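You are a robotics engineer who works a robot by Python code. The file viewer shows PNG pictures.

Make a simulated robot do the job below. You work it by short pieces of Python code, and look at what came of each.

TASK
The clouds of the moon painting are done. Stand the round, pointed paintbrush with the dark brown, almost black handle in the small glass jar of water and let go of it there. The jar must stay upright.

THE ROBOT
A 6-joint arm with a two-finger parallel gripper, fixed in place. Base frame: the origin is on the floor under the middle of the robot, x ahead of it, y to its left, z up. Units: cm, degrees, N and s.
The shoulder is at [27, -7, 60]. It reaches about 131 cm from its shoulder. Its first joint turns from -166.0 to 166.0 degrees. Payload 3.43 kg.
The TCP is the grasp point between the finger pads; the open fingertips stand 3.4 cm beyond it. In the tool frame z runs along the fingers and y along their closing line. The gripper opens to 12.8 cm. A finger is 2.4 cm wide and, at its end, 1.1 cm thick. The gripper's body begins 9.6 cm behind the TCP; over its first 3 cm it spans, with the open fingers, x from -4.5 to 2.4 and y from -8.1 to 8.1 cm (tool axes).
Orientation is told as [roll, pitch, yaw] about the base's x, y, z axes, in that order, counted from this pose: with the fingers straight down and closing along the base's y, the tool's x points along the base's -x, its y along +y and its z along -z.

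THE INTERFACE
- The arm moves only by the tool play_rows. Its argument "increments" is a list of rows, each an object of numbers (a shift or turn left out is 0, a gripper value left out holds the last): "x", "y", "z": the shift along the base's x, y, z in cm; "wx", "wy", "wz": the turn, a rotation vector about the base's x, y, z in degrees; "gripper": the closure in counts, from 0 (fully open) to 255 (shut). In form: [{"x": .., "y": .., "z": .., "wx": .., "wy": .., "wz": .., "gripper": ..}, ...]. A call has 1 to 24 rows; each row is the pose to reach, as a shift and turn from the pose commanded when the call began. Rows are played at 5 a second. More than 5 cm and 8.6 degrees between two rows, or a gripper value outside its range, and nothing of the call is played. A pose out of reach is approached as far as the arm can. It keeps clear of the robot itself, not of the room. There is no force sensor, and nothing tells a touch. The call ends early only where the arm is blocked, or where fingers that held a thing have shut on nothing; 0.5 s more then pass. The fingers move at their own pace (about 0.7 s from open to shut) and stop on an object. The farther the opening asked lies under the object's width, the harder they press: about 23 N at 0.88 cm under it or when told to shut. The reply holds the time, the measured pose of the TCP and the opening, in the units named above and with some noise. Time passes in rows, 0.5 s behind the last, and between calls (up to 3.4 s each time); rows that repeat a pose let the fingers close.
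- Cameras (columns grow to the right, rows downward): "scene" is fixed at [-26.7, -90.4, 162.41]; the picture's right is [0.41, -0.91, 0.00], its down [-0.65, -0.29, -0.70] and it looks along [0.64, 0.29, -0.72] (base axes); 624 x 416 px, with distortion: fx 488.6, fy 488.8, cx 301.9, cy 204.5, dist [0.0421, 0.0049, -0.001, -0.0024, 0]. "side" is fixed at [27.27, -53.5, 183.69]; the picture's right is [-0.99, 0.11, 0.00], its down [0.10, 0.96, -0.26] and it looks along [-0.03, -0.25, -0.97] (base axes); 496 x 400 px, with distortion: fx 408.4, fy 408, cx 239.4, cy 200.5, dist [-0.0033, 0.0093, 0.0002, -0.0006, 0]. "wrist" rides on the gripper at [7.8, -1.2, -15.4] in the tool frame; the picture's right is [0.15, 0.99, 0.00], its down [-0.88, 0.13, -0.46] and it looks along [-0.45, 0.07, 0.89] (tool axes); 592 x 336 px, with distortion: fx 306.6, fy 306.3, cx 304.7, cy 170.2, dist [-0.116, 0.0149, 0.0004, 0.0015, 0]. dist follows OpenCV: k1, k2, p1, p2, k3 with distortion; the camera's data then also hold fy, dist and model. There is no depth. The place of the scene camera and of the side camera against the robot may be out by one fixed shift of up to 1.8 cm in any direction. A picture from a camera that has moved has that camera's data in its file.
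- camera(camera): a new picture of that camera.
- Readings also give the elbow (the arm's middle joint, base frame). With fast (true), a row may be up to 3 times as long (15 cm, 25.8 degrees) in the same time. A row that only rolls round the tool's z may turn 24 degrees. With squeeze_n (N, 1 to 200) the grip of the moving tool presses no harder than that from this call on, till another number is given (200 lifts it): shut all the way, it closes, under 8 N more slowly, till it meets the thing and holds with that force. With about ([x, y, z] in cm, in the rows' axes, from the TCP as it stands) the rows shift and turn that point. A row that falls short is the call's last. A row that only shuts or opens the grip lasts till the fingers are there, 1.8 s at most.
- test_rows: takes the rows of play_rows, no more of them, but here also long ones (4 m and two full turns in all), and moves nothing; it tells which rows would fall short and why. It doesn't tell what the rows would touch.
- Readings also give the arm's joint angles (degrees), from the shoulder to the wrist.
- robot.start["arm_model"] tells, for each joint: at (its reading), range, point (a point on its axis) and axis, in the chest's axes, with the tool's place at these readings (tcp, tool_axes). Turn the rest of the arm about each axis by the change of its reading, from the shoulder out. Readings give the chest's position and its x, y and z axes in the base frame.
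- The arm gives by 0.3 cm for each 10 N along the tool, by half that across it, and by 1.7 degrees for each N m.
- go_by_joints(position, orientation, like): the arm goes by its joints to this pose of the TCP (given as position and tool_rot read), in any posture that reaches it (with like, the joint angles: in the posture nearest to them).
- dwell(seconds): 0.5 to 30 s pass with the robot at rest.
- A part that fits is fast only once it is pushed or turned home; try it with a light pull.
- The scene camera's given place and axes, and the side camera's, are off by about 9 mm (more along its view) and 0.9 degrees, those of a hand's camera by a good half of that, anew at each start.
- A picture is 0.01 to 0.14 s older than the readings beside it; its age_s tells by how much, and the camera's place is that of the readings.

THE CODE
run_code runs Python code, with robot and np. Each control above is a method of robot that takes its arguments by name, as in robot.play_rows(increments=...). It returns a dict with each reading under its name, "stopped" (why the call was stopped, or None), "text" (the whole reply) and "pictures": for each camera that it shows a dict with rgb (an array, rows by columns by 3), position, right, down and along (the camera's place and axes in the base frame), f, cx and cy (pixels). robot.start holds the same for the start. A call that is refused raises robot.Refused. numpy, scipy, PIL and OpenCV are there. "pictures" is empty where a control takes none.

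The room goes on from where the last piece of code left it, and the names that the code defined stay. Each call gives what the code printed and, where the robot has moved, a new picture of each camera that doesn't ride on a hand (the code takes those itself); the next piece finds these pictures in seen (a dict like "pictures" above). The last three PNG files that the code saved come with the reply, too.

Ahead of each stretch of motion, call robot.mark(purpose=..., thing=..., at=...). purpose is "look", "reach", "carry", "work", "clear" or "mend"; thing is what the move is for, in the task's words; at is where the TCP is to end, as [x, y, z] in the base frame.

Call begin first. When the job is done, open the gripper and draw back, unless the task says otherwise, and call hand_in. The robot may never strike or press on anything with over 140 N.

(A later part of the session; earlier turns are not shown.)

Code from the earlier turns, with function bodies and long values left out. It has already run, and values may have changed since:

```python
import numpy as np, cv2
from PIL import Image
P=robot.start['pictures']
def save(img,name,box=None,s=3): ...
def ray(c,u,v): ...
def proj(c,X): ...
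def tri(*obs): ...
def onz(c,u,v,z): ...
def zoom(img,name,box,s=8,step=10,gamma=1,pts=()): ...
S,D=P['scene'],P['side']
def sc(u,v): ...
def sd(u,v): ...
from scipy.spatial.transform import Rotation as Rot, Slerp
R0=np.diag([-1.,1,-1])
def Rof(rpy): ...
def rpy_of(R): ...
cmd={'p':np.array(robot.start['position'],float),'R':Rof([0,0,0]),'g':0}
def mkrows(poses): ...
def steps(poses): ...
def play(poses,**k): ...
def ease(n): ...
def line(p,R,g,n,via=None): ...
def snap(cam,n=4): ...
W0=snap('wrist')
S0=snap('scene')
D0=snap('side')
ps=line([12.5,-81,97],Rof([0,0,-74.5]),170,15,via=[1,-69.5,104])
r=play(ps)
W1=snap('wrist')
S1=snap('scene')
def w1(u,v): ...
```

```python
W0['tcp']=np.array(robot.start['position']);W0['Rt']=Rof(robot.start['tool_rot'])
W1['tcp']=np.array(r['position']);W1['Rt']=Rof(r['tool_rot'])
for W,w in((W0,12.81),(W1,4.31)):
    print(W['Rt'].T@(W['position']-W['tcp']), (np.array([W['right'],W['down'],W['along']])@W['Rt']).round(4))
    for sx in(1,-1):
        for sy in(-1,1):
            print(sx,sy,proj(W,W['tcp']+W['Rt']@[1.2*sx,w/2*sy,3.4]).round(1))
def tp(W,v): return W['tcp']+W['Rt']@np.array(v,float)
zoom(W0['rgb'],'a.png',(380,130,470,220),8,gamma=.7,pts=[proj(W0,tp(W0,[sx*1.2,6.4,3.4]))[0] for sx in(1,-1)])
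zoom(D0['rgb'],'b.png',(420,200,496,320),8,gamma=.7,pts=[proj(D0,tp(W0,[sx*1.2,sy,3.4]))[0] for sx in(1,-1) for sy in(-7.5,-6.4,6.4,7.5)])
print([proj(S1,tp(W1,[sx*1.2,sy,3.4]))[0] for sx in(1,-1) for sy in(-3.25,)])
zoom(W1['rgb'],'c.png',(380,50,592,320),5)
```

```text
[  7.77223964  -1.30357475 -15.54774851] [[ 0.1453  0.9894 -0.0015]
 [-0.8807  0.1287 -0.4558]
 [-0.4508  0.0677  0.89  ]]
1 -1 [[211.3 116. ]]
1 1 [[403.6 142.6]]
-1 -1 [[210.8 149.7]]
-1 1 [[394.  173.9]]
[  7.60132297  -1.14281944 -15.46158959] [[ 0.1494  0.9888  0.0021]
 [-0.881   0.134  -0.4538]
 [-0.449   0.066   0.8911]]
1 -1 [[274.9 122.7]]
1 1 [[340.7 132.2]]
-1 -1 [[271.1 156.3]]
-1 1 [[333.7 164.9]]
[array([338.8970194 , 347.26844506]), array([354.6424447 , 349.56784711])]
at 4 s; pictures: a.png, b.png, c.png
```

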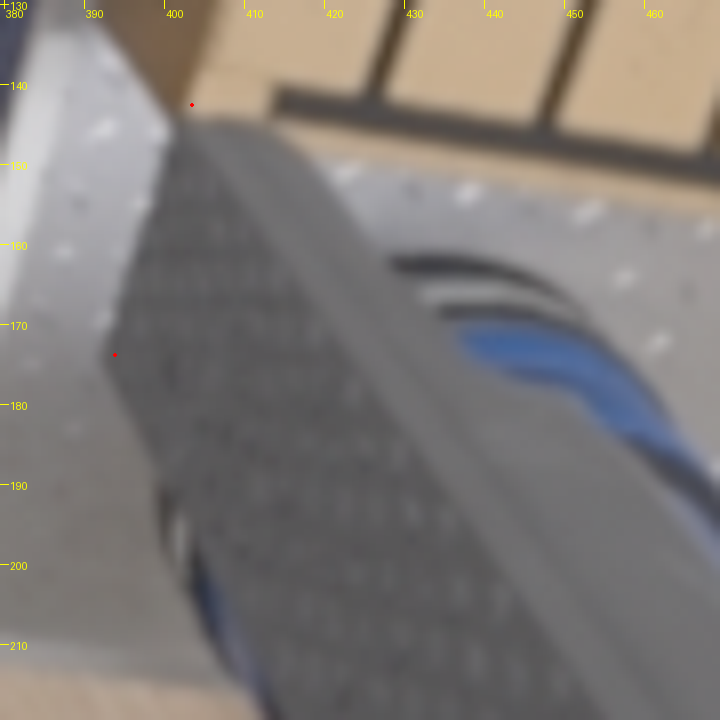

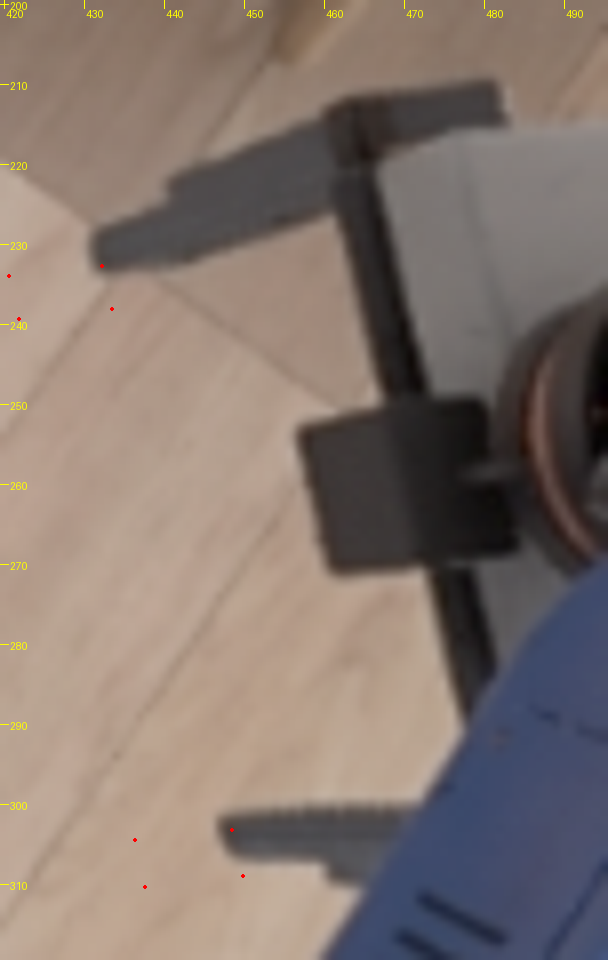

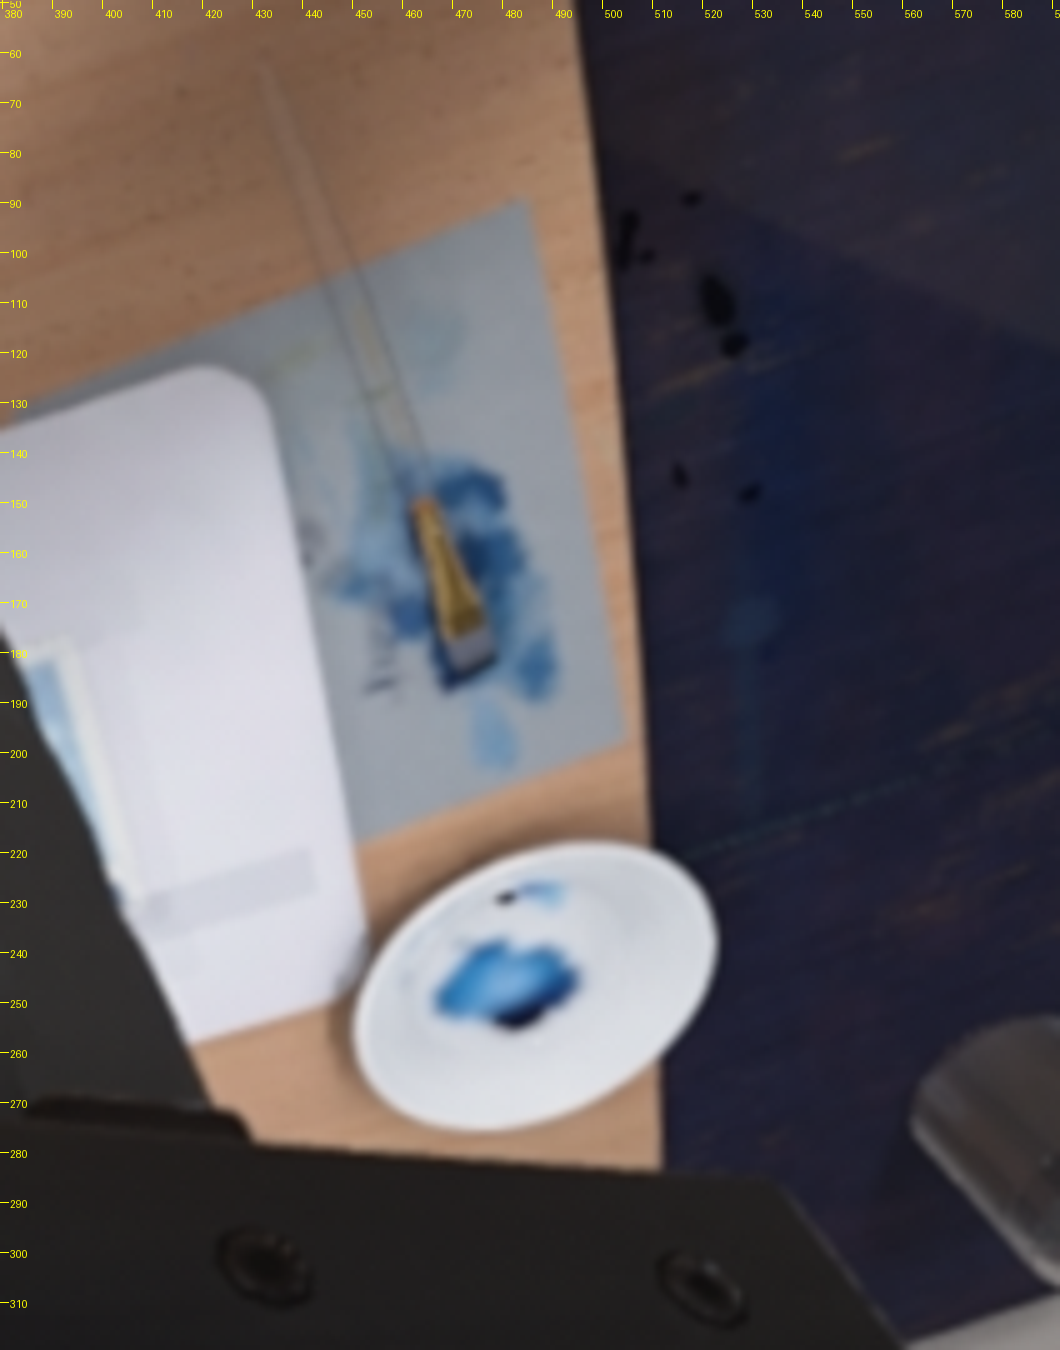

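```python
from scipy.optimize import least_squares
def axes(c): 
    M=np.array([c['right'],c['down'],c['along']]).T; u,_,vt=np.linalg.svd(M); return u@vt
Rc=Rot.from_matrix([W0['Rt'].T@axes(W0),W1['Rt'].T@axes(W1)]).mean().as_matrix(); tc=np.array([7.8,-1.2,-15.4])
def toolpose(W):
    R=axes(W)@Rc.T; return W['position']-R@tc,R
for W in(W0,W1): p,R=toolpose(W); print(p.round(2),rpy_of(R).round(2))
def adj(c,x):
    A=axes(c); c2=dict(c); c2['position']=np.array(c['position'])+A@x[:3]
    A=A@Rot.from_rotvec(x[3:6],degrees=True).as_matrix(); c2['right'],c2['down'],c2['along']=A.T; return c2
views={'S':(S0,0),'D':(D0,1),'W0':(W0,2),'W1':(W1,2)}
f25=lambda u,v:(u/2.5-.5,v/2.5-.5); f3=lambda u,v:(u/3-.5,v/3-.5)
pts={
'end':(None,{'S':(338.5,355.5),'D':(271,199.5),'W0':(158.5,216),'W1':(341.8,95)}),
'fer0':(None,{'S':(421.5,368),'D':(250,149.5),'W1':(319,201)}),
'fer1':(None,{'S':(438.5,370.3),'D':(246.3,141),'W1':(315.3,218)}),
'moon':('board',{'S':(452.5,354),'D':(230.3,136.7),'W1':(335.5,234.7)}),
'pc':('board',{'S':(436.5,389),'D':(257,138.5),'W1':(295.5,211.5)}),
'paper1':('desk',{'S':f25(825,690),'D':f3(643,711),'W1':(485,89)}),
'paper2':('desk',{'S':f25(999,625),'D':f3(487,603),'W1':(505,197.5)}),
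'blot':('desk',{'S':f25(849,637),'D':f3(567,722),'W1':(523,110)}),
'dc':('desk',{'S':f25(683,720),'D':f3(737,815),'W0':(251,261)}),
'dbc':('desk',{'S':f25(1335,511),'D':f3(184,367)}),
'c1':('desk',{'S':f25(962,379),'D':f3(132,785)}),
'c2':('desk',{'S':f25(898,397),'D':f3(194,841)}),
'c3':('desk',{'S':f25(850,326),'D':f3(87,961)}),
'c4':('desk',{'S':f25(910,312),'D':f3(23,902)}),
'red':('board',{'D':f3(1171,179),'W1':f25(54,538)}),
}
# (view, wrist view giving the tool pose, tool point, pixel, sigma, side)
fobs=[('W0','W0',[1.2,-6.4,3.4],(203,115),1,-1),('W0','W0',[-1.2,-6.4,3.4],(203,149.5),1,-1),('W0','W0',[1.2,6.4,3.4],(401.5,144.5),1,1),('W0','W0',[-1.2,6.4,3.4],(392,175.5),1,1),
('W1','W1',[1.2,-2.14,3.4],(269,124),1,-1),('W1','W1',[1.2,2.14,3.4],(337.5,134.3),1,1),
('S','W1',[1.2,-3.15,3.3],(331,345.7),1,0),('S','W1',[-1.2,-3.15,3.3],(347.3,347.8),1,0),
('D','W0',[-1.2,-6.4,3.4],(431.5,233.5),1,0),('D','W0',[-1.2,6.4,3.4],(446.5,301.5),1,0)]
def BA():
    names=list(pts); X0=[tri(*[(views[v][0],*uv) for v,uv in pts[n][1].items()])[0] for n in names]
    def res(x,verbose=False):
        cs={k:adj(c,x[6*i:6*i+6]) for k,(c,i) in views.items()}
        o=list(x[:18]/np.array([1.2,1.2,1.5,.7,.7,.7]*2+[.3,.3,.45,.4,.4,.4]))
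        o+=[(x[19]-.35)/.2,x[20]/.05]
        for j,n in enumerate(names):
            X=x[21+3*j:24+3*j]
            for v,uv in pts[n][1].items():
                e=proj(cs[v],X)[0]-uv; o+=list(e/.6)
                if verbose and np.abs(e).max()>1: print(' res',n,v,e.round(1))
            if pts[n][0]=='desk': o.append((X[2]-x[18])/.1)
            if pts[n][0]=='board': o.append((X[2]-x[18]-x[19])/.05)
        for v,w,q,uv,s,sd_ in fobs:
            p,R=toolpose(views[w][0]); e=proj(cs[v],p+R@(np.array(q)+[0,sd_*x[20],0]))[0]-uv; o+=list(e/s)
            if verbose and np.abs(e).max()>1: print(' fres',v,q,e.round(1))
        return np.array(o)
    s=least_squares(res,np.r_[np.zeros(18),76,.35,0,np.ravel(X0)],loss='soft_l1',f_scale=2)
    res(s.x,True); sig=np.sqrt(np.diag(np.linalg.inv(s.jac.T@s.jac)))
    print('cams',s.x[:18].reshape(3,6).round(2),'desk',s.x[18:21].round(2),sig[18:21].round(2))
    out={}
    for j,n in enumerate(names):
        out[n]=s.x[21+3*j:24+3*j]
        if not n.startswith('_'): print(n,out[n].round(2),sig[21+3*j:24+3*j].round(2))
    return s.x[:21],out
cal,XP=BA()
```

```text
[-11.86 -56.64 105.77] [ 0.01 -0.05 -0.02]
[ 12.43 -81.02  97.19] [ -0.21   0.25 -74.48]
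 res pc S [-0. -1.]
 res paper1 S [-0.4  1.2]
cams [[ 1.21 -0.09  2.16 -0.6   0.25  0.24]
 [-0.5   0.44  2.37 -0.51 -0.18  0.07]
 [ 0.34  0.04  0.31  0.01 -0.17 -0.15]] desk [7.5e+01 2.5e-01 6.0e-02] [0.3  0.16 0.04]
end [ 16.89 -79.82  75.65] [0.13 0.09 0.32]
fer0 [ 20.79 -94.54  75.66] [0.16 0.17 0.36]
fer1 [ 21.56 -97.39  75.67] [0.17 0.19 0.36]
moon [ 25.87 -99.17  75.27] [0.19 0.2  0.33]
pc [ 18.47 -97.86  75.24] [0.15 0.18 0.33]
paper1 [ 33.03 -71.56  75.03] [0.23 0.14 0.31]
paper2 [ 46.18 -83.04  75.04] [0.33 0.17 0.31]
blot [ 39.57 -71.37  74.98] [0.28 0.15 0.31]
dc [ 25.73 -61.83  75.  ] [0.22 0.15 0.31]
dbc [  73.   -108.79   75.  ] [0.49 0.37 0.32]
c1 [ 77.42 -69.93  75.  ] [0.54 0.28 0.32]
c2 [ 72.03 -64.55  74.98] [0.51 0.26 0.32]
c3 [ 80.99 -55.6   75.02] [0.59 0.29 0.32]
c4 [ 86.4  -60.97  75.  ] [0.62 0.3  0.32]
red [ -23.19 -118.44   75.25] [0.24 0.31 0.33]
at 4 s; pictures: none, as the robot has not moved
```

```python
Sc,Dc,W1c=adj(S0,cal[:6]),adj(D0,cal[6:12]),adj(W1,cal[12:18])
print('jar top',tri((Sc,455,160.5),(Dc,53.5,181)),'bottom',tri((Sc,448,184),(Dc,67.5,189)))
print('cupboard',tri((Sc,*f25(1412,140)),(Dc,*f3(183,125))), 'tip',tri((Sc,447,371.3),(Dc,244,136.5)))
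def circ(c,r,n=36): a=np.linspace(0,2*np.pi,n,endpoint=False); return np.array(c)+np.c_[r*np.cos(a),r*np.sin(a),0*a]
def jarview(x,y,r,h,rm,hs,cams,name='a.png'):
    X=np.r_[circ([x,y,75.2],r),circ([x,y,75+h],rm),circ([x,y,75+hs],r,18)]
    ims=[]
    for c in cams:
        uv=proj(c,X); m=uv.mean(0).astype(int); hw=max(30,int(np.ptp(uv,axis=0).max()*.7))
        ims.append(zoom(c['rgb'],name,(m[0]-hw,m[1]-hw,m[0]+hw,m[1]+hw),max(1,330//hw),gamma=.6,pts=uv))
    im=Image.new('RGB',(sum(i.width for i in ims),max(i.height for i in ims)));o=0
    for i in ims: im.paste(i,(o,0));o+=i.width
    im.save(name)
jarview(71.3,-88.4,3.6,8.3,3.0,6.6,[Sc,Dc,W1c])
am=robot.start['arm_model']; CH=np.array(robot.start['chest position']); CA=np.array(robot.start['chest axes']).T
def fk(q):
    T=np.eye(4); js=[]
    for i in range(7):
        pt=np.array(am['point'][i]); js.append(CH+CA@(T[:3,:3]@pt+T[:3,3]))
        Rr=Rot.from_rotvec(np.array(am['axis'][i])*np.radians(q[i]-am['at'][i])).as_matrix()
        M=np.eye(4);M[:3,:3]=Rr;M[:3,3]=pt-Rr@pt;T=T@M
    return CH+CA@(T[:3,:3]@am['tcp']+T[:3,3]),CA@T[:3,:3]@np.array(am['tool_axes']).T,js
def ik(p,R,q0):
    def f(q):
        a,B,_=fk(q); return np.r_[a-p,30*Rot.from_matrix(B@R.T).as_rotvec(),q[2]]
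    return least_squares(f,q0).x
print(fk(r['joint angles'])[0])
def tilt(head,t): # tool z leans t from straight down toward heading; camera on top
    return Rot.from_euler('z',head,degrees=True).as_matrix()@Rot.from_euler('y',-t,degrees=True).as_matrix()@np.diag([1.,-1,-1])
print(rpy_of(tilt(104.8,0)))
for head in(20,0,-15):
    q=np.array(r['joint angles']);print(head)
    for s in np.linspace(0,1,6):
        p=np.array([18.3,-85.1,85])*(1-s)+s*np.array([72,-88.4,99]); q=ik(p,tilt(104.8+(head-104.8)*s,70*s),q); js=fk(q)[2]
        print(q.round(0),js[5].round(0),js[3].round(0))
```

```text
jar top (array([ 71.33, -88.53,  83.1 ]), [0.09, 0.09]) bottom (array([ 70.9 , -88.54,  75.65]), [0.05, 0.05])
cupboard (array([ 53.15, -99.38, 122.16]), [0.27, 0.27]) tip (array([ 22.1 , -98.8 ,  75.49]), [0.1, 0.1])
[ 12.32223683 -80.64253878  97.49235779]
[  0.    0.  -75.2]
20
[ 96.  27.   0.  68.   0.  86. -21.] [ 18. -85. 110.] [ 24. -36. 109.]
[ 89.  35.   0.  51.   1. 108.   4.] [ 29. -92. 112.] [ 28. -44. 104.]
[ 84.  48.   0.  27.  15. 130.  32.] [ 36. -98. 113.] [ 31. -52.  95.]
[ 82.  57.  -0.  10.  44. 136.  71.] [ 40. -99. 112.] [ 34. -57.  88.]
[ 79.  58.   0.  10.  63. 123.  96.] [ 44. -99. 110.] [ 36. -57.  87.]
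[ 76.  70.   0. -15.  76. 106. 122.] [ 50. -96. 108.] [ 41. -60.  76.]
0
[ 96.  27.   0.  68.   0.  86. -21.] [ 18. -85. 110.] [ 24. -36. 109.]
[ 89.  35.  -0.  51.   2. 108.   7.] [ 28. -92. 112.] [ 28. -43. 104.]
[ 85.  45.  -0.  31.  18. 126.  40.] [ 34. -97. 113.] [ 31. -51.  97.]
[ 83.  50.   0.  23.  43. 126.  75.] [ 38. -98. 112.] [ 33. -53.  93.]
[ 80.  42.  -0.  41.  57. 104.  90.] [ 42. -95. 110.] [ 34. -48.  99.]
[75. 33.  0. 59. 70. 75. 93.] [ 48. -88. 108.] [ 36. -41. 105.]
-15
[ 96.  27.   0.  68.   0.  86. -21.] [ 18. -85. 110.] [ 24. -36. 109.]
[ 89.  35.   0.  51.   3. 108.  10.] [ 28. -92. 112.] [ 27. -43. 104.]
[ 86.  44.   0.  34.  20. 123.  45.] [ 33. -96. 113.] [ 30. -50.  98.]
[ 84.  44.  -0.  35.  42. 116.  77.] [ 36. -96. 112.] [ 31. -49.  98.]
[81. 35. -0. 53. 56. 91. 92.] [ 41. -91. 110.] [ 33. -43. 104.]
[74. 27. -0. 71. 71. 58. 94.] [ 49. -82. 108.] [ 35. -35. 109.]
at 4 s; pictures: a.png
```

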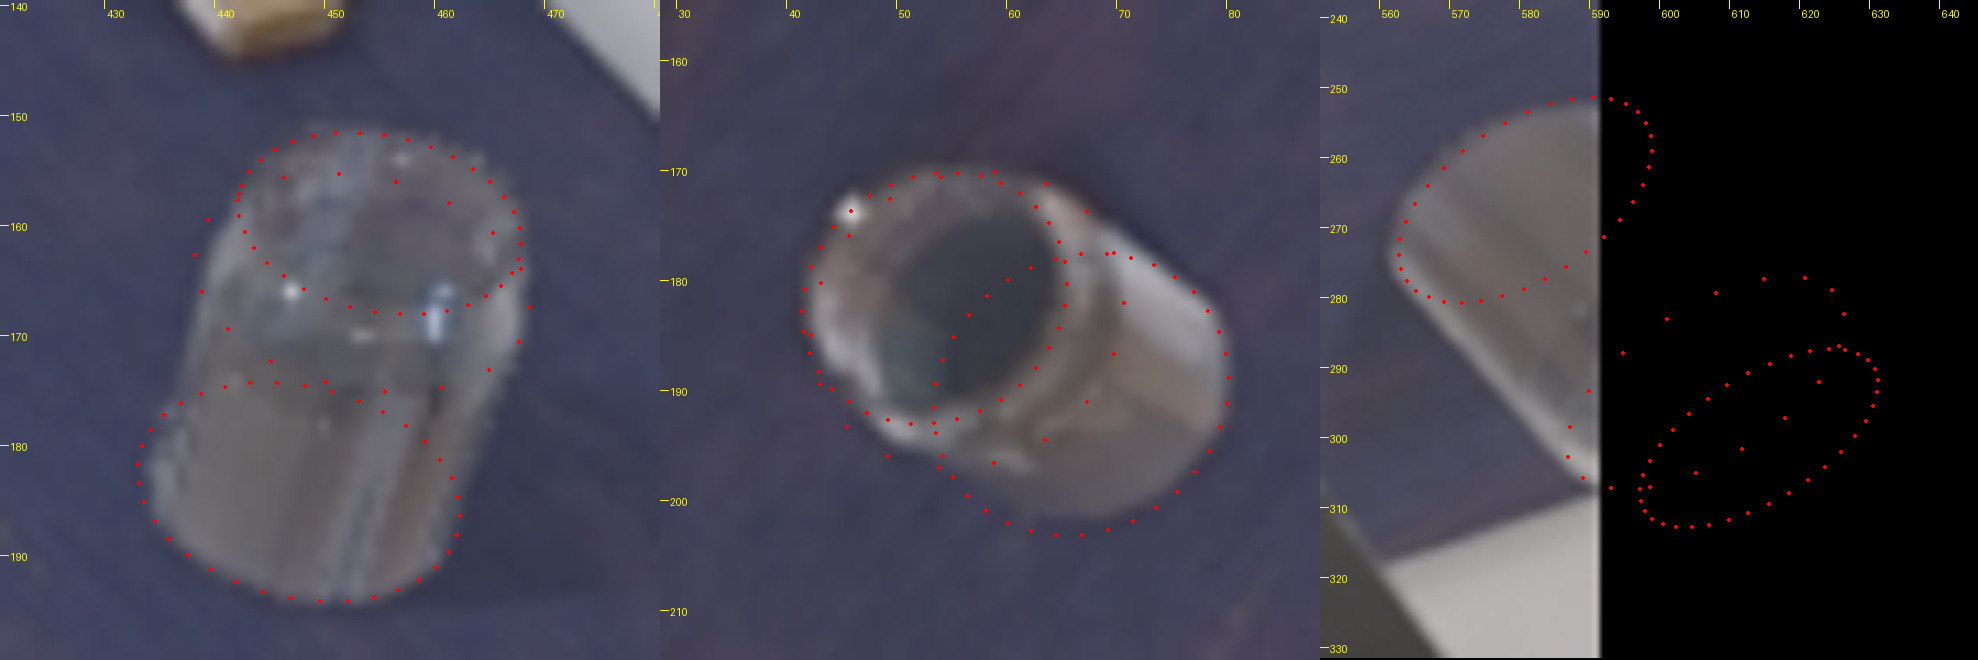

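```python
E=XP['end'];b=XP['fer0']-E;b[2]=0;b/=np.linalg.norm(b);n=np.array([-b[1],b[0],0])
for uv in((263,175),(324,154),(358,143),(379,135.5)):
    X=onz(W1c,*uv,75.3)-E;print((X@b).round(2),(X@n).round(2))
yaw=np.degrees(np.arctan2(b[1],b[0]));print(b,yaw)
cmd['p'],cmd['R']=toolpose(W1)
G=E+5.0*b
ps=line([G[0],G[1],82.2],Rof([0,0,yaw]),196,10,via=[G[0]-.5,G[1]+.3,91]);print(G,steps(ps))
robot.mark(purpose='reach',thing='round, pointed paintbrush with the dark brown handle',at=[float(G[0]),float(G[1]),78.6])
r=play(ps)
W2=snap('wrist');S2=snap('scene');p,R=toolpose(W2);print(p.round(2),rpy_of(R).round(2))
W2c=adj(W2,cal[12:18])
zoom(W2['rgb'],'a.png',(0,0,592,336),3,step=20,pts=proj(W2c,list(XP.values())[:8]))
zoom(W2['rgb'],'b.png',(230,30,380,275),5,pts=proj(W2c,list(XP.values())[:8]))
zoom(S2['rgb'],'c.png',(320,290,420,390),8,pts=proj(Sc,[p+R@[sx*1.2,-r['width']/2-1,3.3] for sx in(1,-1)]))
```

```text
12.57 -8.27
8.13 -0.63
5.86 3.43
4.4 5.87
[ 0.25623891 -0.96661348  0.        ] -75.15299108860134
[ 18.16861204 -84.65486342  75.64886025] (np.float64(2.4409985325076073), np.float64(0.1103694741804614))
time_s: 6.6
position: [18.2, -84.43, 82.35]
tool_rot: [0.0, -0.1, -74.9]
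width: 2.91
joint angles: [96.7, 25.5, 0.0, 72.1, 0.2, 82.2, -21.8]
elbow: [23.67, -35.44, 110.05]
joints allow a turn about the tool's z of: [190.0, -150.0]
chest position: [27.02, -0.2, 59.88]
chest axes: [[1.0, 0.0, -0.001], [0.0, 1.0, 0.0031], [0.001, -0.0031, 1.0]] 
stopped: None
[ 18.12 -84.62  82.44] [-2.00e-02 -1.80e-01 -7.49e+01]
at 7 s; pictures: scene, side, a.png, b.png, c.png
```

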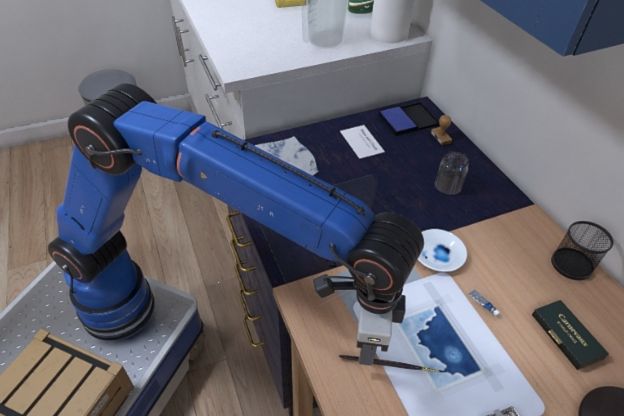

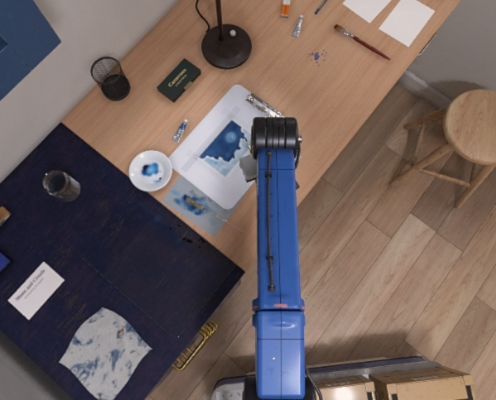

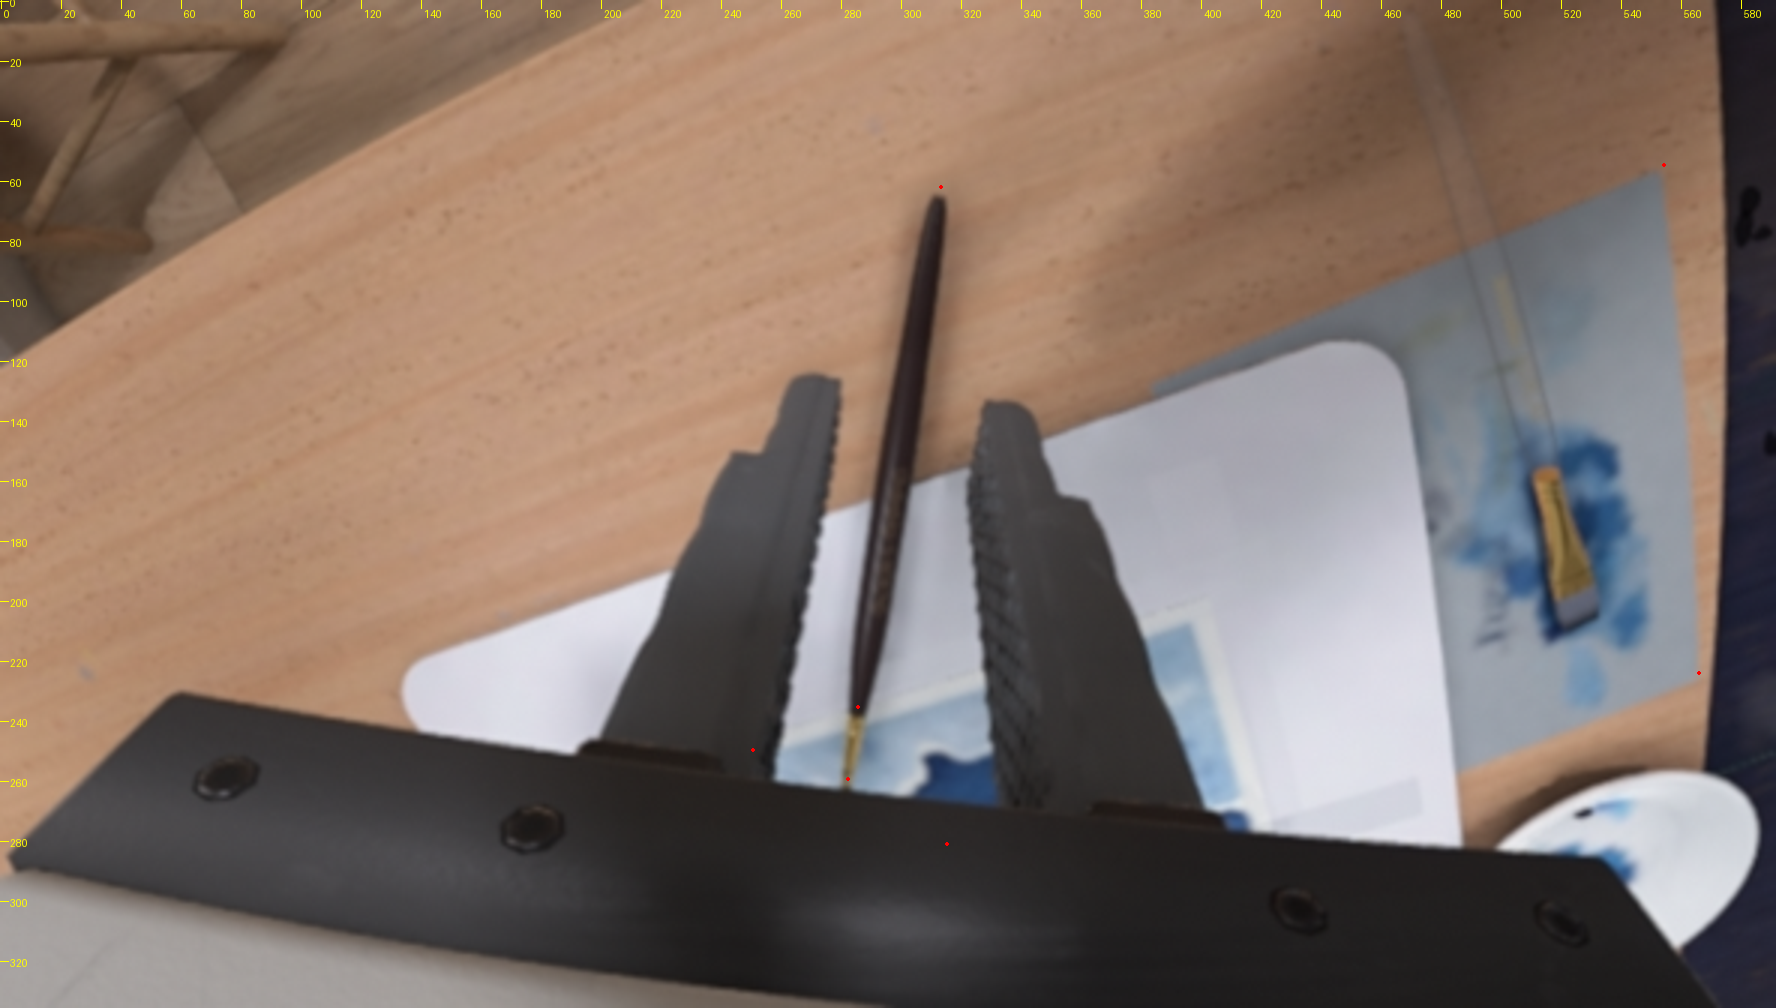

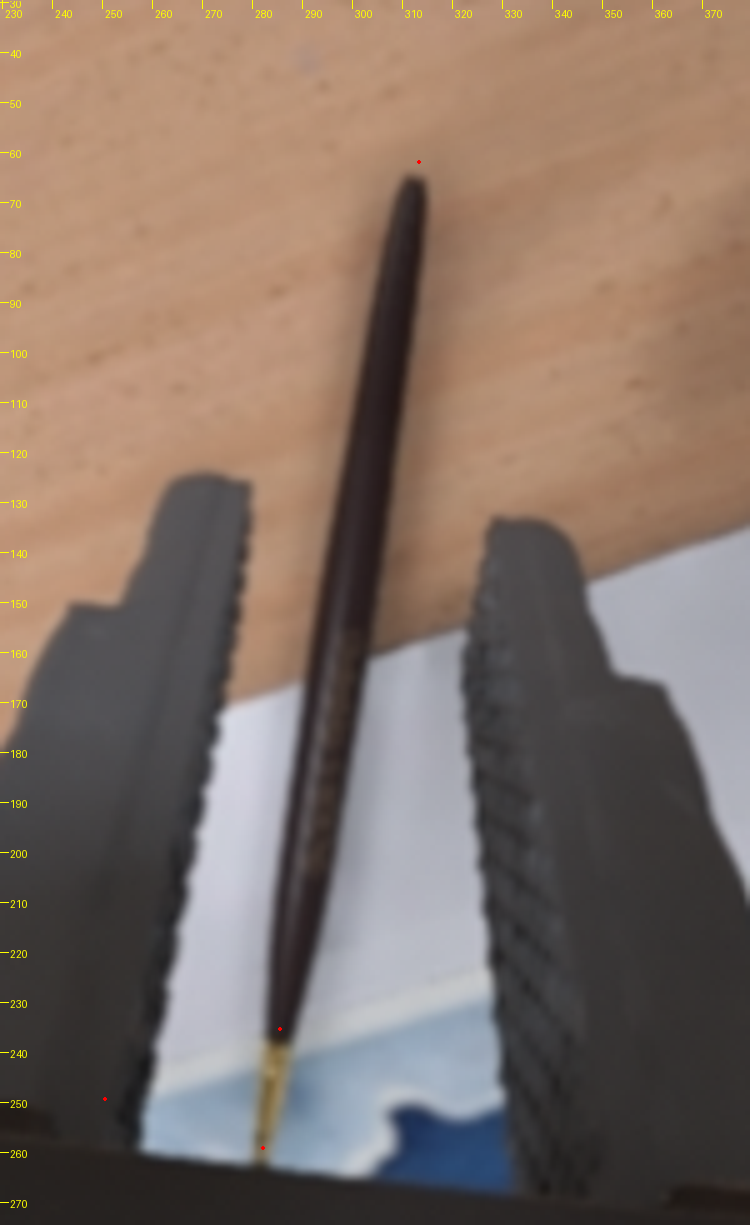

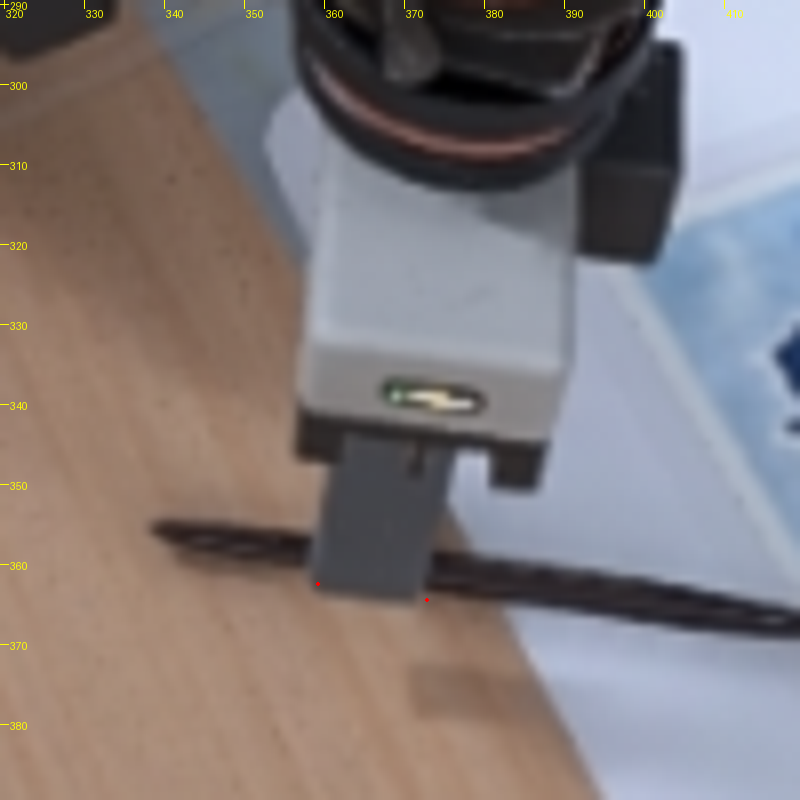

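```python
views['W2']=(W2,2)
for k,uv in dict(end=(312.5,64.5),fer0=(285,237.7),paper1=(553,56.5),paper2=(566,226.5)).items(): pts[k][1]['W2']=uv
pts['_spot']=('desk',{'W1':f25(344,487),'W2':f3(87,673)})
pts['_pc2']=('board',{'W1':(392.5,181),'W2':f3(1194,621)})
pts['_dot']=(None,{'W1':(480.7,229),'W2':f3(1584,813)})
pts['_fl']=(None,{'W1':(464.2,149.3),'W2':f3(1546,468)})
pts['_tape']=('board',{'W1':(441,219),'W2':f3(1419,777)})
pts['_blot2']=('desk',{'W1':(515.6,144.6),'W2':f3(1771,443)})
fobs+=[('W2','W2',[1.2,-1.48,3.4],(280,125.7),1,-1),('W2','W2',[1.2,1.48,3.4],(327.5,132.7),1,1),('S','W2',[1.2,-2.48,3.3],(357.8,363.2),1,0),('S','W2',[-1.2,-2.48,3.3],(372.2,365),1,0)]
def BA():
    names=list(pts); X0=[tri(*[(views[v][0],*uv) for v,uv in pts[n][1].items()])[0] for n in names]
    wv=[k for k in views if views[k][1]==2]; m=21+3*len(names)
    def cams(x):
        raw={k:(adj(c,x[m+6*wv.index(k):m+6*wv.index(k)+6]) if k in wv else c) for k,(c,i) in views.items()}
        return raw,{k:adj(raw[k],x[6*i:6*i+6]) for k,(c,i) in views.items()}
    def res(x,verbose=False):
        raw,cs=cams(x)
        o=list(x[:18]/np.array([1.2,1.2,1.8,.7,.7,.7]*2+[.3,.3,.45,.4,.4,.4]))
        o+=[(x[19]-.35)/.2,x[20]/.05]+list(x[m:]/np.array([.08,.08,.08,.2,.2,.2]*len(wv)))
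        for j,n in enumerate(names):
            X=x[21+3*j:24+3*j]
            for v,uv in pts[n][1].items():
                e=proj(cs[v],X)[0]-uv; o+=list(e/.6)
                if verbose and np.abs(e).max()>1: print(' res',n,v,e.round(1))
            if pts[n][0]=='desk': o.append((X[2]-x[18])/.05)
            if pts[n][0]=='board': o.append((X[2]-x[18]-x[19])/.05)
        for v,w,q,uv,s,sd_ in fobs:
            p,R=toolpose(raw[w]); e=proj(cs[v],p+R@(np.array(q)+[0,sd_*x[20],0]))[0]-uv; o+=list(e/s)
            if verbose and np.abs(e).max()>1: print(' fres',v,q,e.round(1))
        return np.array(o)
    s=least_squares(res,np.r_[np.zeros(18),76,.35,0,np.ravel(X0),np.zeros(6*len(wv))],loss='soft_l1',f_scale=2)
    res(s.x,True); sig=np.sqrt(np.diag(np.linalg.inv(s.jac.T@s.jac)))
    np.set_printoptions(suppress=True)
    print('cams',s.x[:18].reshape(3,6).round(2),'desk',s.x[18:21].round(2),sig[18:21].round(2)); print(s.x[m:].reshape(-1,6).round(2))
    out={}
    for j,n in enumerate(names):
        out[n]=s.x[21+3*j:24+3*j]
        if j<3: print(n,out[n].round(2),sig[21+3*j:24+3*j].round(2))
    return s.x[:21],out,*cams(s.x)
cal,XP,RAW,CS=BA()
p,R=toolpose(RAW['W2']);print(p,rpy_of(R))
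for k in('end','fer0'): print(k,R.T@(XP[k]-p))
```

```text
res paper1 S [-0.5  1.4]
 res paper2 D [-1.  -0.6]
 res _pc2 W1 [-1.2  0.1]
cams [[ 1.18 -0.13  2.22 -0.64  0.31  0.16]
 [-0.52  0.63  2.37 -0.35 -0.17  0.04]
 [ 0.38  0.03  0.3  -0.03 -0.26 -0.21]] desk [75.07  0.3   0.06] [0.21 0.15 0.03]
[[-0.01 -0.01 -0.01  0.03 -0.07  0.04]
 [-0.01  0.01  0.02 -0.12 -0.01 -0.03]
 [ 0.02 -0.02 -0.02  0.12 -0.03  0.03]]
end [ 16.88 -79.93  75.73] [0.1  0.1  0.25]
fer0 [ 20.77 -94.62  75.81] [0.13 0.17 0.24]
fer1 [ 21.55 -97.47  75.8 ] [0.17 0.18 0.29]
[ 18.10044822 -84.56277549  82.43635435] [ -0.04628935  -0.06094222 -74.93997651]
end [4.80096617 0.03181638 6.69917287]
fer0 [-10.39743489  -0.02619304   6.63436151]
at 7 s; pictures: none, as the robot has not moved
```

```python
robot.mark(purpose='reach',thing='round, pointed paintbrush with the dark brown handle',at=[18.15,-84.6,78.65])
tgt=cmd['p']+[0,0,-3.78]
ps=line(tgt,cmd['R'],196,5)+[(tgt,cmd['R'],255)]
r=play(ps,squeeze_n=20)
W3=snap('wrist');S3=snap('scene');p,R=toolpose(W3);print(p.round(2),rpy_of(R).round(2))
zoom(W3['rgb'],'a.png',(0,0,592,336),3,step=20,pts=proj(adj(W3,cal[12:18]),list(XP.values())))
zoom(S3['rgb'],'c.png',(320,300,460,390),8)
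```

```text
time_s: 9.3
position: [18.25, -84.69, 78.56]
tool_rot: [-0.1, -0.2, -74.9]
width: 0.77
joint angles: [96.6, 26.0, 0.0, 75.7, 0.1, 77.9, -21.6]
elbow: [23.37, -35.81, 109.59]
joints allow a turn about the tool's z of: [190.0, -150.0]
chest position: [27.02, -0.21, 59.88]
chest axes: [[1.0, 0.0, -0.001], [0.0, 1.0, 0.0031], [0.001, -0.0031, 1.0]] 
stopped: None
[ 18.33 -84.65  78.44] [ -0.16  -0.21 -75.03]
at 9 s; pictures: scene, side, a.png, c.png
```

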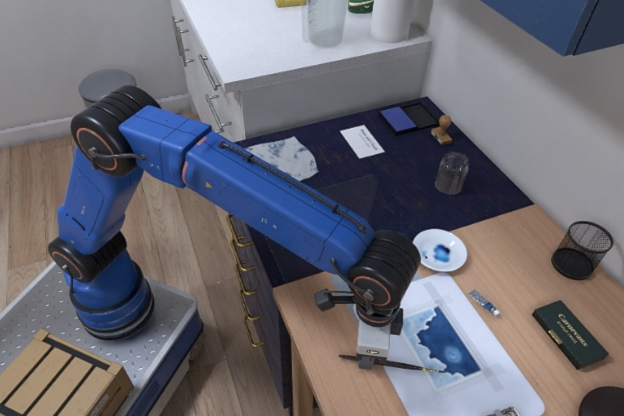

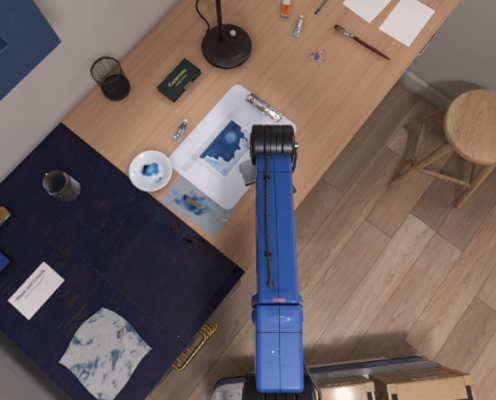

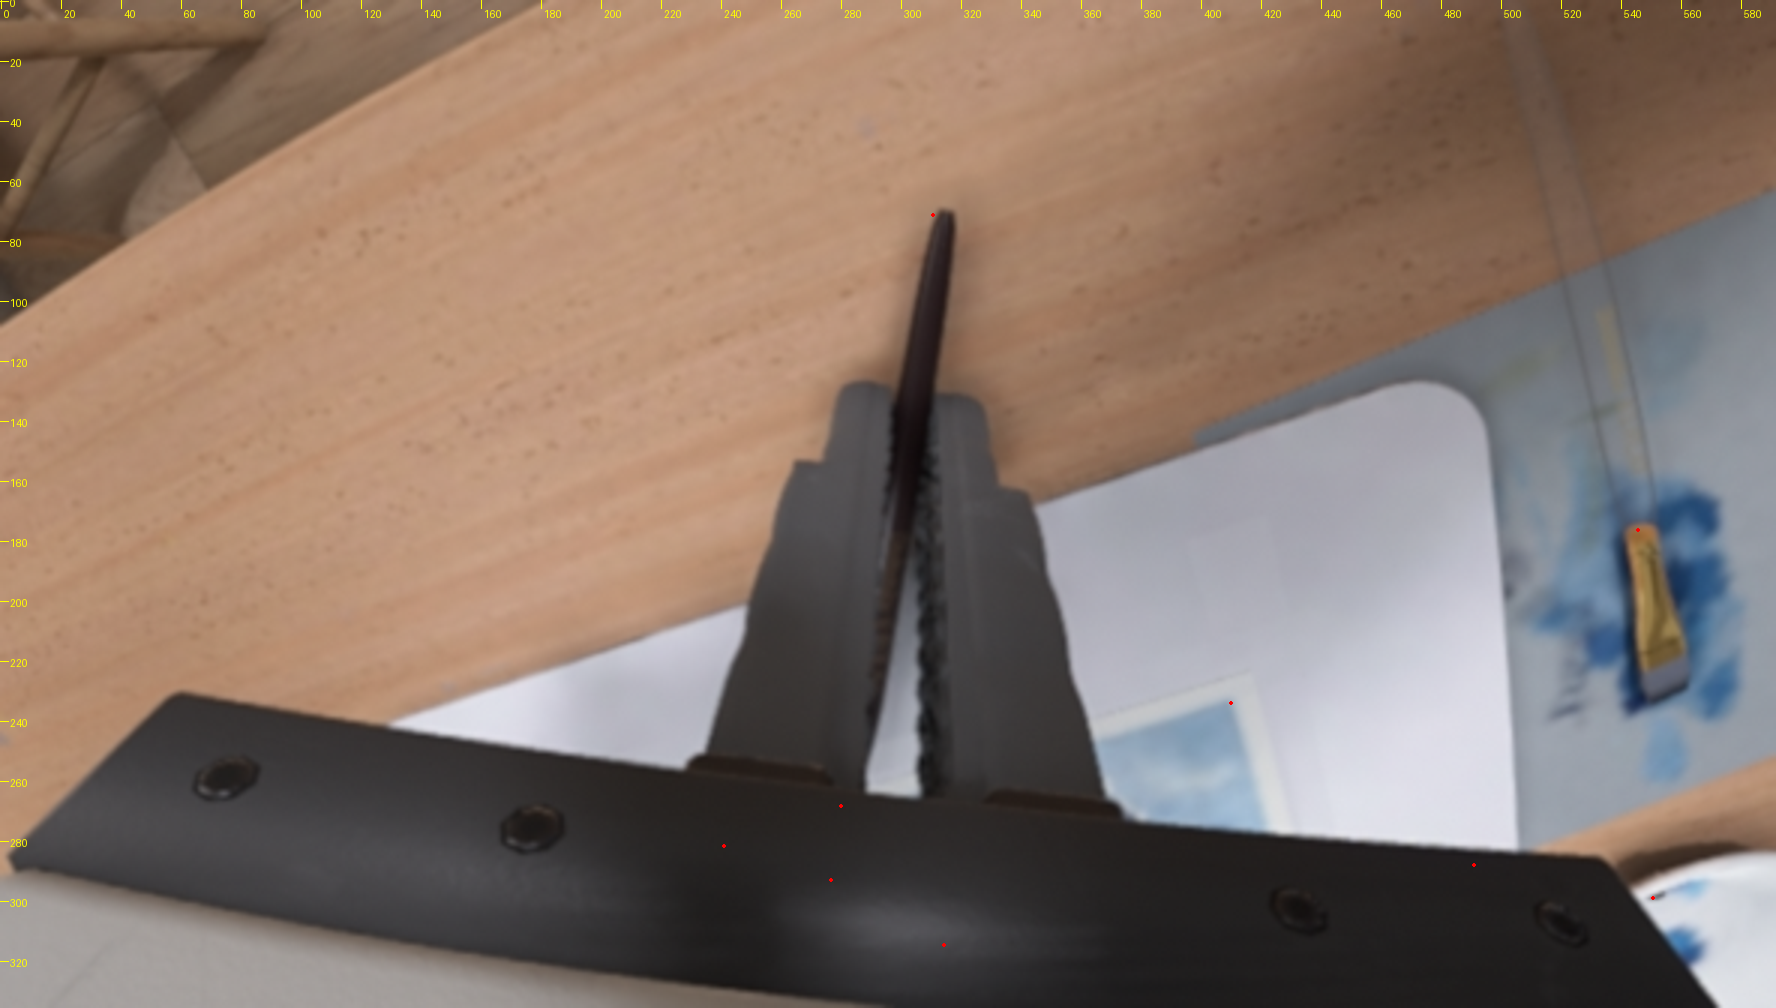

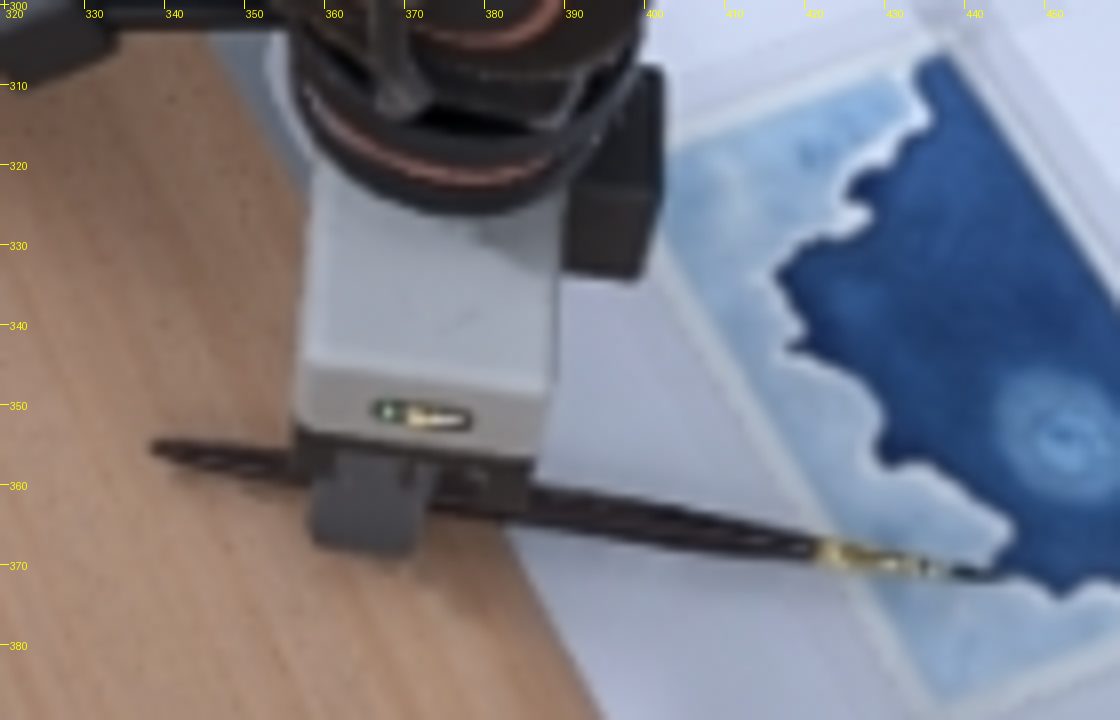

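```python
from scipy.interpolate import PchipInterpolator as PC
TIP=np.array([-15.1,0,2.8]); J=np.array([71.15,-88.55,75.07]); HEAD=-20
h=np.array([np.cos(np.radians(HEAD)),np.sin(np.radians(HEAD)),0]); Z=np.array([0,0,1.])
def pose_tip(tip,head,t): R=tilt(head,t); return np.array(tip)-R@TIP,R
p1,_=pose_tip(J-11*h+13.5*Z,-14,62); p0=cmd['p']; h0=yaw+180
keys=np.array([[*p0,h0,0],[p0[0]+.4,p0[1],p0[2]+4,h0-1,0],[25,-83.5,88.5,80,7],[38,-83,94,42,23],[52,-84,99.5,10,43],[*p1,-14,62]])
def path(keys,n,g=255,ramp=.16):
    d=np.r_[0,np.cumsum(np.hypot(np.linalg.norm(np.diff(keys[:,:3],axis=0),axis=1)/4,np.linalg.norm(np.diff(keys[:,3:],axis=0),axis=1)/8))]
    f=PC(d,keys); u=np.linspace(0,d[-1],600); k=f(u)
    L=np.r_[0,np.cumsum(np.hypot(np.linalg.norm(np.diff(k[:,:3],axis=0),axis=1)/4,np.linalg.norm(np.diff(k[:,3:],axis=0),axis=1)/8))]
    t=(np.arange(n)+.5)/n; v=np.minimum(1,np.minimum(t,1-t)/ramp); s=np.cumsum(v)/v.sum()
    return [(k[:3],tilt(k[3],k[4]),g) for k in f(np.interp(s*L[-1],L,u))]
ps=path(keys,24); print(p1,steps(ps))
def check(ps):
    q=np.array(r['joint angles'])
    for p,R,g in ps:
        q=ik(p,R,q); print(q.round(0),'tip',(p+R@TIP).round(1),'wrist',fk(q)[2][5].round(0),'cam',(p+R@tc).round(0))
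    print(robot.test_rows(increments=mkrows(ps))['text'])
check(ps)
```

```text
[ 65.29301079 -85.90467553 103.21702903] (np.float64(2.983206099613513), np.float64(7.6022923313549455))
[ 96.  26.  -0.  75.   0.  79. -21.] tip [ 22.1 -99.3  76.2] wrist [ 18. -85. 104.] cam [ 15. -77.  94.]
[ 96.  26.  -0.  73.   0.  81. -21.] tip [ 22.1 -99.3  77.9] wrist [ 18. -85. 106.] cam [ 15. -77.  96.]
[ 96.  26.   0.  70.  -0.  84. -19.] tip [ 22.2 -99.3  80.5] wrist [ 19. -85. 108.] cam [ 16. -77.  99.]
[ 95.  26.  -0.  68.  -0.  88. -12.] tip [ 22.3 -99.2  82.2] wrist [ 21. -85. 111.] cam [ 18. -77. 101.]
[93. 27.  0. 65. -0. 92. -3.] tip [ 22.3 -98.8  83.1] wrist [ 22. -86. 112.] cam [ 21. -77. 103.]
[92. 28.  0. 62.  1. 96.  5.] tip [ 22.4 -98.2  83.7] wrist [ 24. -86. 113.] cam [ 24. -77. 104.]
[ 91.  29.  -0.  59.   2. 100.  14.] tip [ 22.7 -97.5  84.3] wrist [ 25. -87. 114.] cam [ 27. -78. 106.]
[ 90.  30.   0.  56.   4. 104.  22.] tip [ 23.4 -96.6  84.7] wrist [ 27. -88. 115.] cam [ 29. -78. 107.]
[ 89.  31.   0.  54.   7. 107.  30.] tip [ 24.2 -95.5  85. ] wrist [ 28. -88. 116.] cam [ 32. -79. 108.]
[ 89.  32.  -0.  51.  11. 110.  39.] tip [ 25.4 -94.2  85.1] wrist [ 29. -89. 116.] cam [ 34. -80. 109.]
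[ 88.  33.   0.  50.  15. 112.  47.] tip [ 26.8 -92.9  85.3] wrist [ 30. -89. 117.] cam [ 36. -81. 110.]
[ 87.  33.   0.  48.  19. 112.  56.] tip [ 28.5 -91.5  85.5] wrist [ 31. -90. 117.] cam [ 38. -81. 111.]
[ 87.  33.  -0.  47.  24. 112.  64.] tip [ 30.5 -90.2  85.8] wrist [ 31. -90. 118.] cam [ 40. -82. 112.]
[ 86.  33.  -0.  47.  29. 111.  72.] tip [ 32.9 -89.   86.1] wrist [ 32. -89. 118.] cam [ 42. -83. 113.]
[ 86.  33.  -0.  48.  33. 109.  79.] tip [ 35.5 -87.8  86.4] wrist [ 33. -89. 118.] cam [ 43. -83. 114.]
[ 85.  32.  -0.  49.  38. 105.  85.] tip [ 38.4 -86.8  86.7] wrist [ 34. -88. 118.] cam [ 45. -83. 115.]
[ 85.  31.  -0.  51.  42. 100.  90.] tip [ 41.6 -85.9  87. ] wrist [ 35. -87. 118.] cam [ 46. -84. 116.]
[84. 29.  0. 54. 45. 95. 94.] tip [ 45.  -85.2  87.3] wrist [ 36. -86. 118.] cam [ 48. -84. 116.]
[82. 28.  0. 58. 49. 89. 98.] tip [ 48.6 -84.7  87.6] wrist [ 37. -85. 117.] cam [ 50. -83. 117.]
[ 81.  26.   0.  61.  52.  82. 100.] tip [ 52.5 -84.5  87.9] wrist [ 39. -84. 117.] cam [ 52. -83. 117.]
[ 79.  25.   0.  64.  55.  75. 102.] tip [ 56.1 -84.5  88.2] wrist [ 41. -82. 116.] cam [ 53. -83. 117.]
[ 78.  24.   0.  66.  57.  70. 103.] tip [ 58.7 -84.6  88.4] wrist [ 42. -81. 115.] cam [ 55. -83. 117.]
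[ 77.  23.   0.  67.  59.  67. 103.] tip [ 60.3 -84.7  88.5] wrist [ 43. -81. 115.] cam [ 56. -82. 117.]
[ 77.  23.   0.  67.  59.  66. 103.] tip [ 60.8 -84.8  88.6] wrist [ 44. -81. 115.] cam [ 56. -82. 117.]
every row is in reach
at 9 s; pictures: scene, side
```

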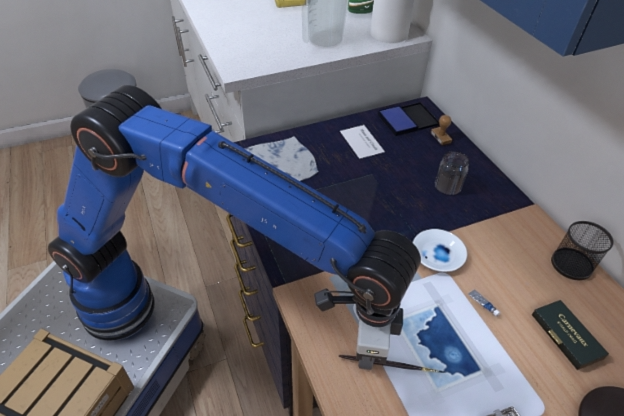

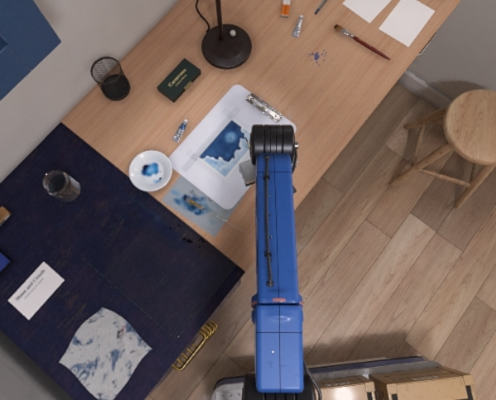

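```python
p1,_=pose_tip(J-11*h+12*Z,-14,62)
keys=np.array([[*p0,h0,0],[p0[0]+.4,p0[1]+.2,p0[2]+4,h0-1,0],[25,-82,88,80,7],[38,-81,93,42,22],[52,-82.5,98,10,42],[*p1,-14,62]])
ps=path(keys,24); print(steps(ps)); t=robot.test_rows(increments=mkrows(ps))['text']; print(t)
assert 'every row is in reach' in t
robot.mark(purpose='carry',thing='paintbrush to the small glass jar of water',at=[float(v) for v in pose_tip(J-2.1*h+.9*Z,HEAD,64)[0]])
r=play(ps)
W4=snap('wrist');S4=snap('scene');D4=snap('side');p,R=toolpose(W4);print(p.round(2),rpy_of(R).round(2),cmd['p'],rpy_of(cmd['R']))
W4c,S4c,D4c=adj(W4,cal[12:18]),adj(S4,cal[:6]),adj(D4,cal[6:12])
BR=np.array([[4.8,0,2.8],[-10.4,0,2.8],[-13.35,0,2.8],TIP])
zoom(W4['rgb'],'a.png',(0,0,592,336),3,step=20,pts=proj(W4c,p+BR@R.T))
zoom(S4['rgb'],'b.png',(380,70,520,220),7,gamma=.7,pts=proj(S4c,p+BR@R.T))
jarview(71.15,-88.55,3.35,8.35,3.0,6.6,[S4c,CS['D'],W4c],'c.png')
```

```text
(np.float64(2.987457338067327), np.float64(7.602703489040132))
every row is in reach
time_s: 14.5
position: [65.25, -85.94, 101.86]
tool_rot: [0.0, 61.6, 165.8]
width: 0.77
joint angles: [77.1, 22.6, 0.0, 69.0, 59.3, 65.5, 102.1]
elbow: [32.84, -32.66, 111.06]
joints allow a turn about the tool's z of: [70.0, -270.0]
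chest position: [27.04, -0.2, 59.87]
chest axes: [[1.0, 0.0, -0.0013], [0.0, 1.0, 0.0029], [0.0013, -0.0029, 1.0]] 
stopped: None
[ 65.33 -85.94 101.9 ] [ -0.19  61.37 165.58] [ 65.29301079 -85.90467553 101.71702903] [  0.  62. 166.]
at 15 s; pictures: scene, side, a.png, b.png, c.png
```

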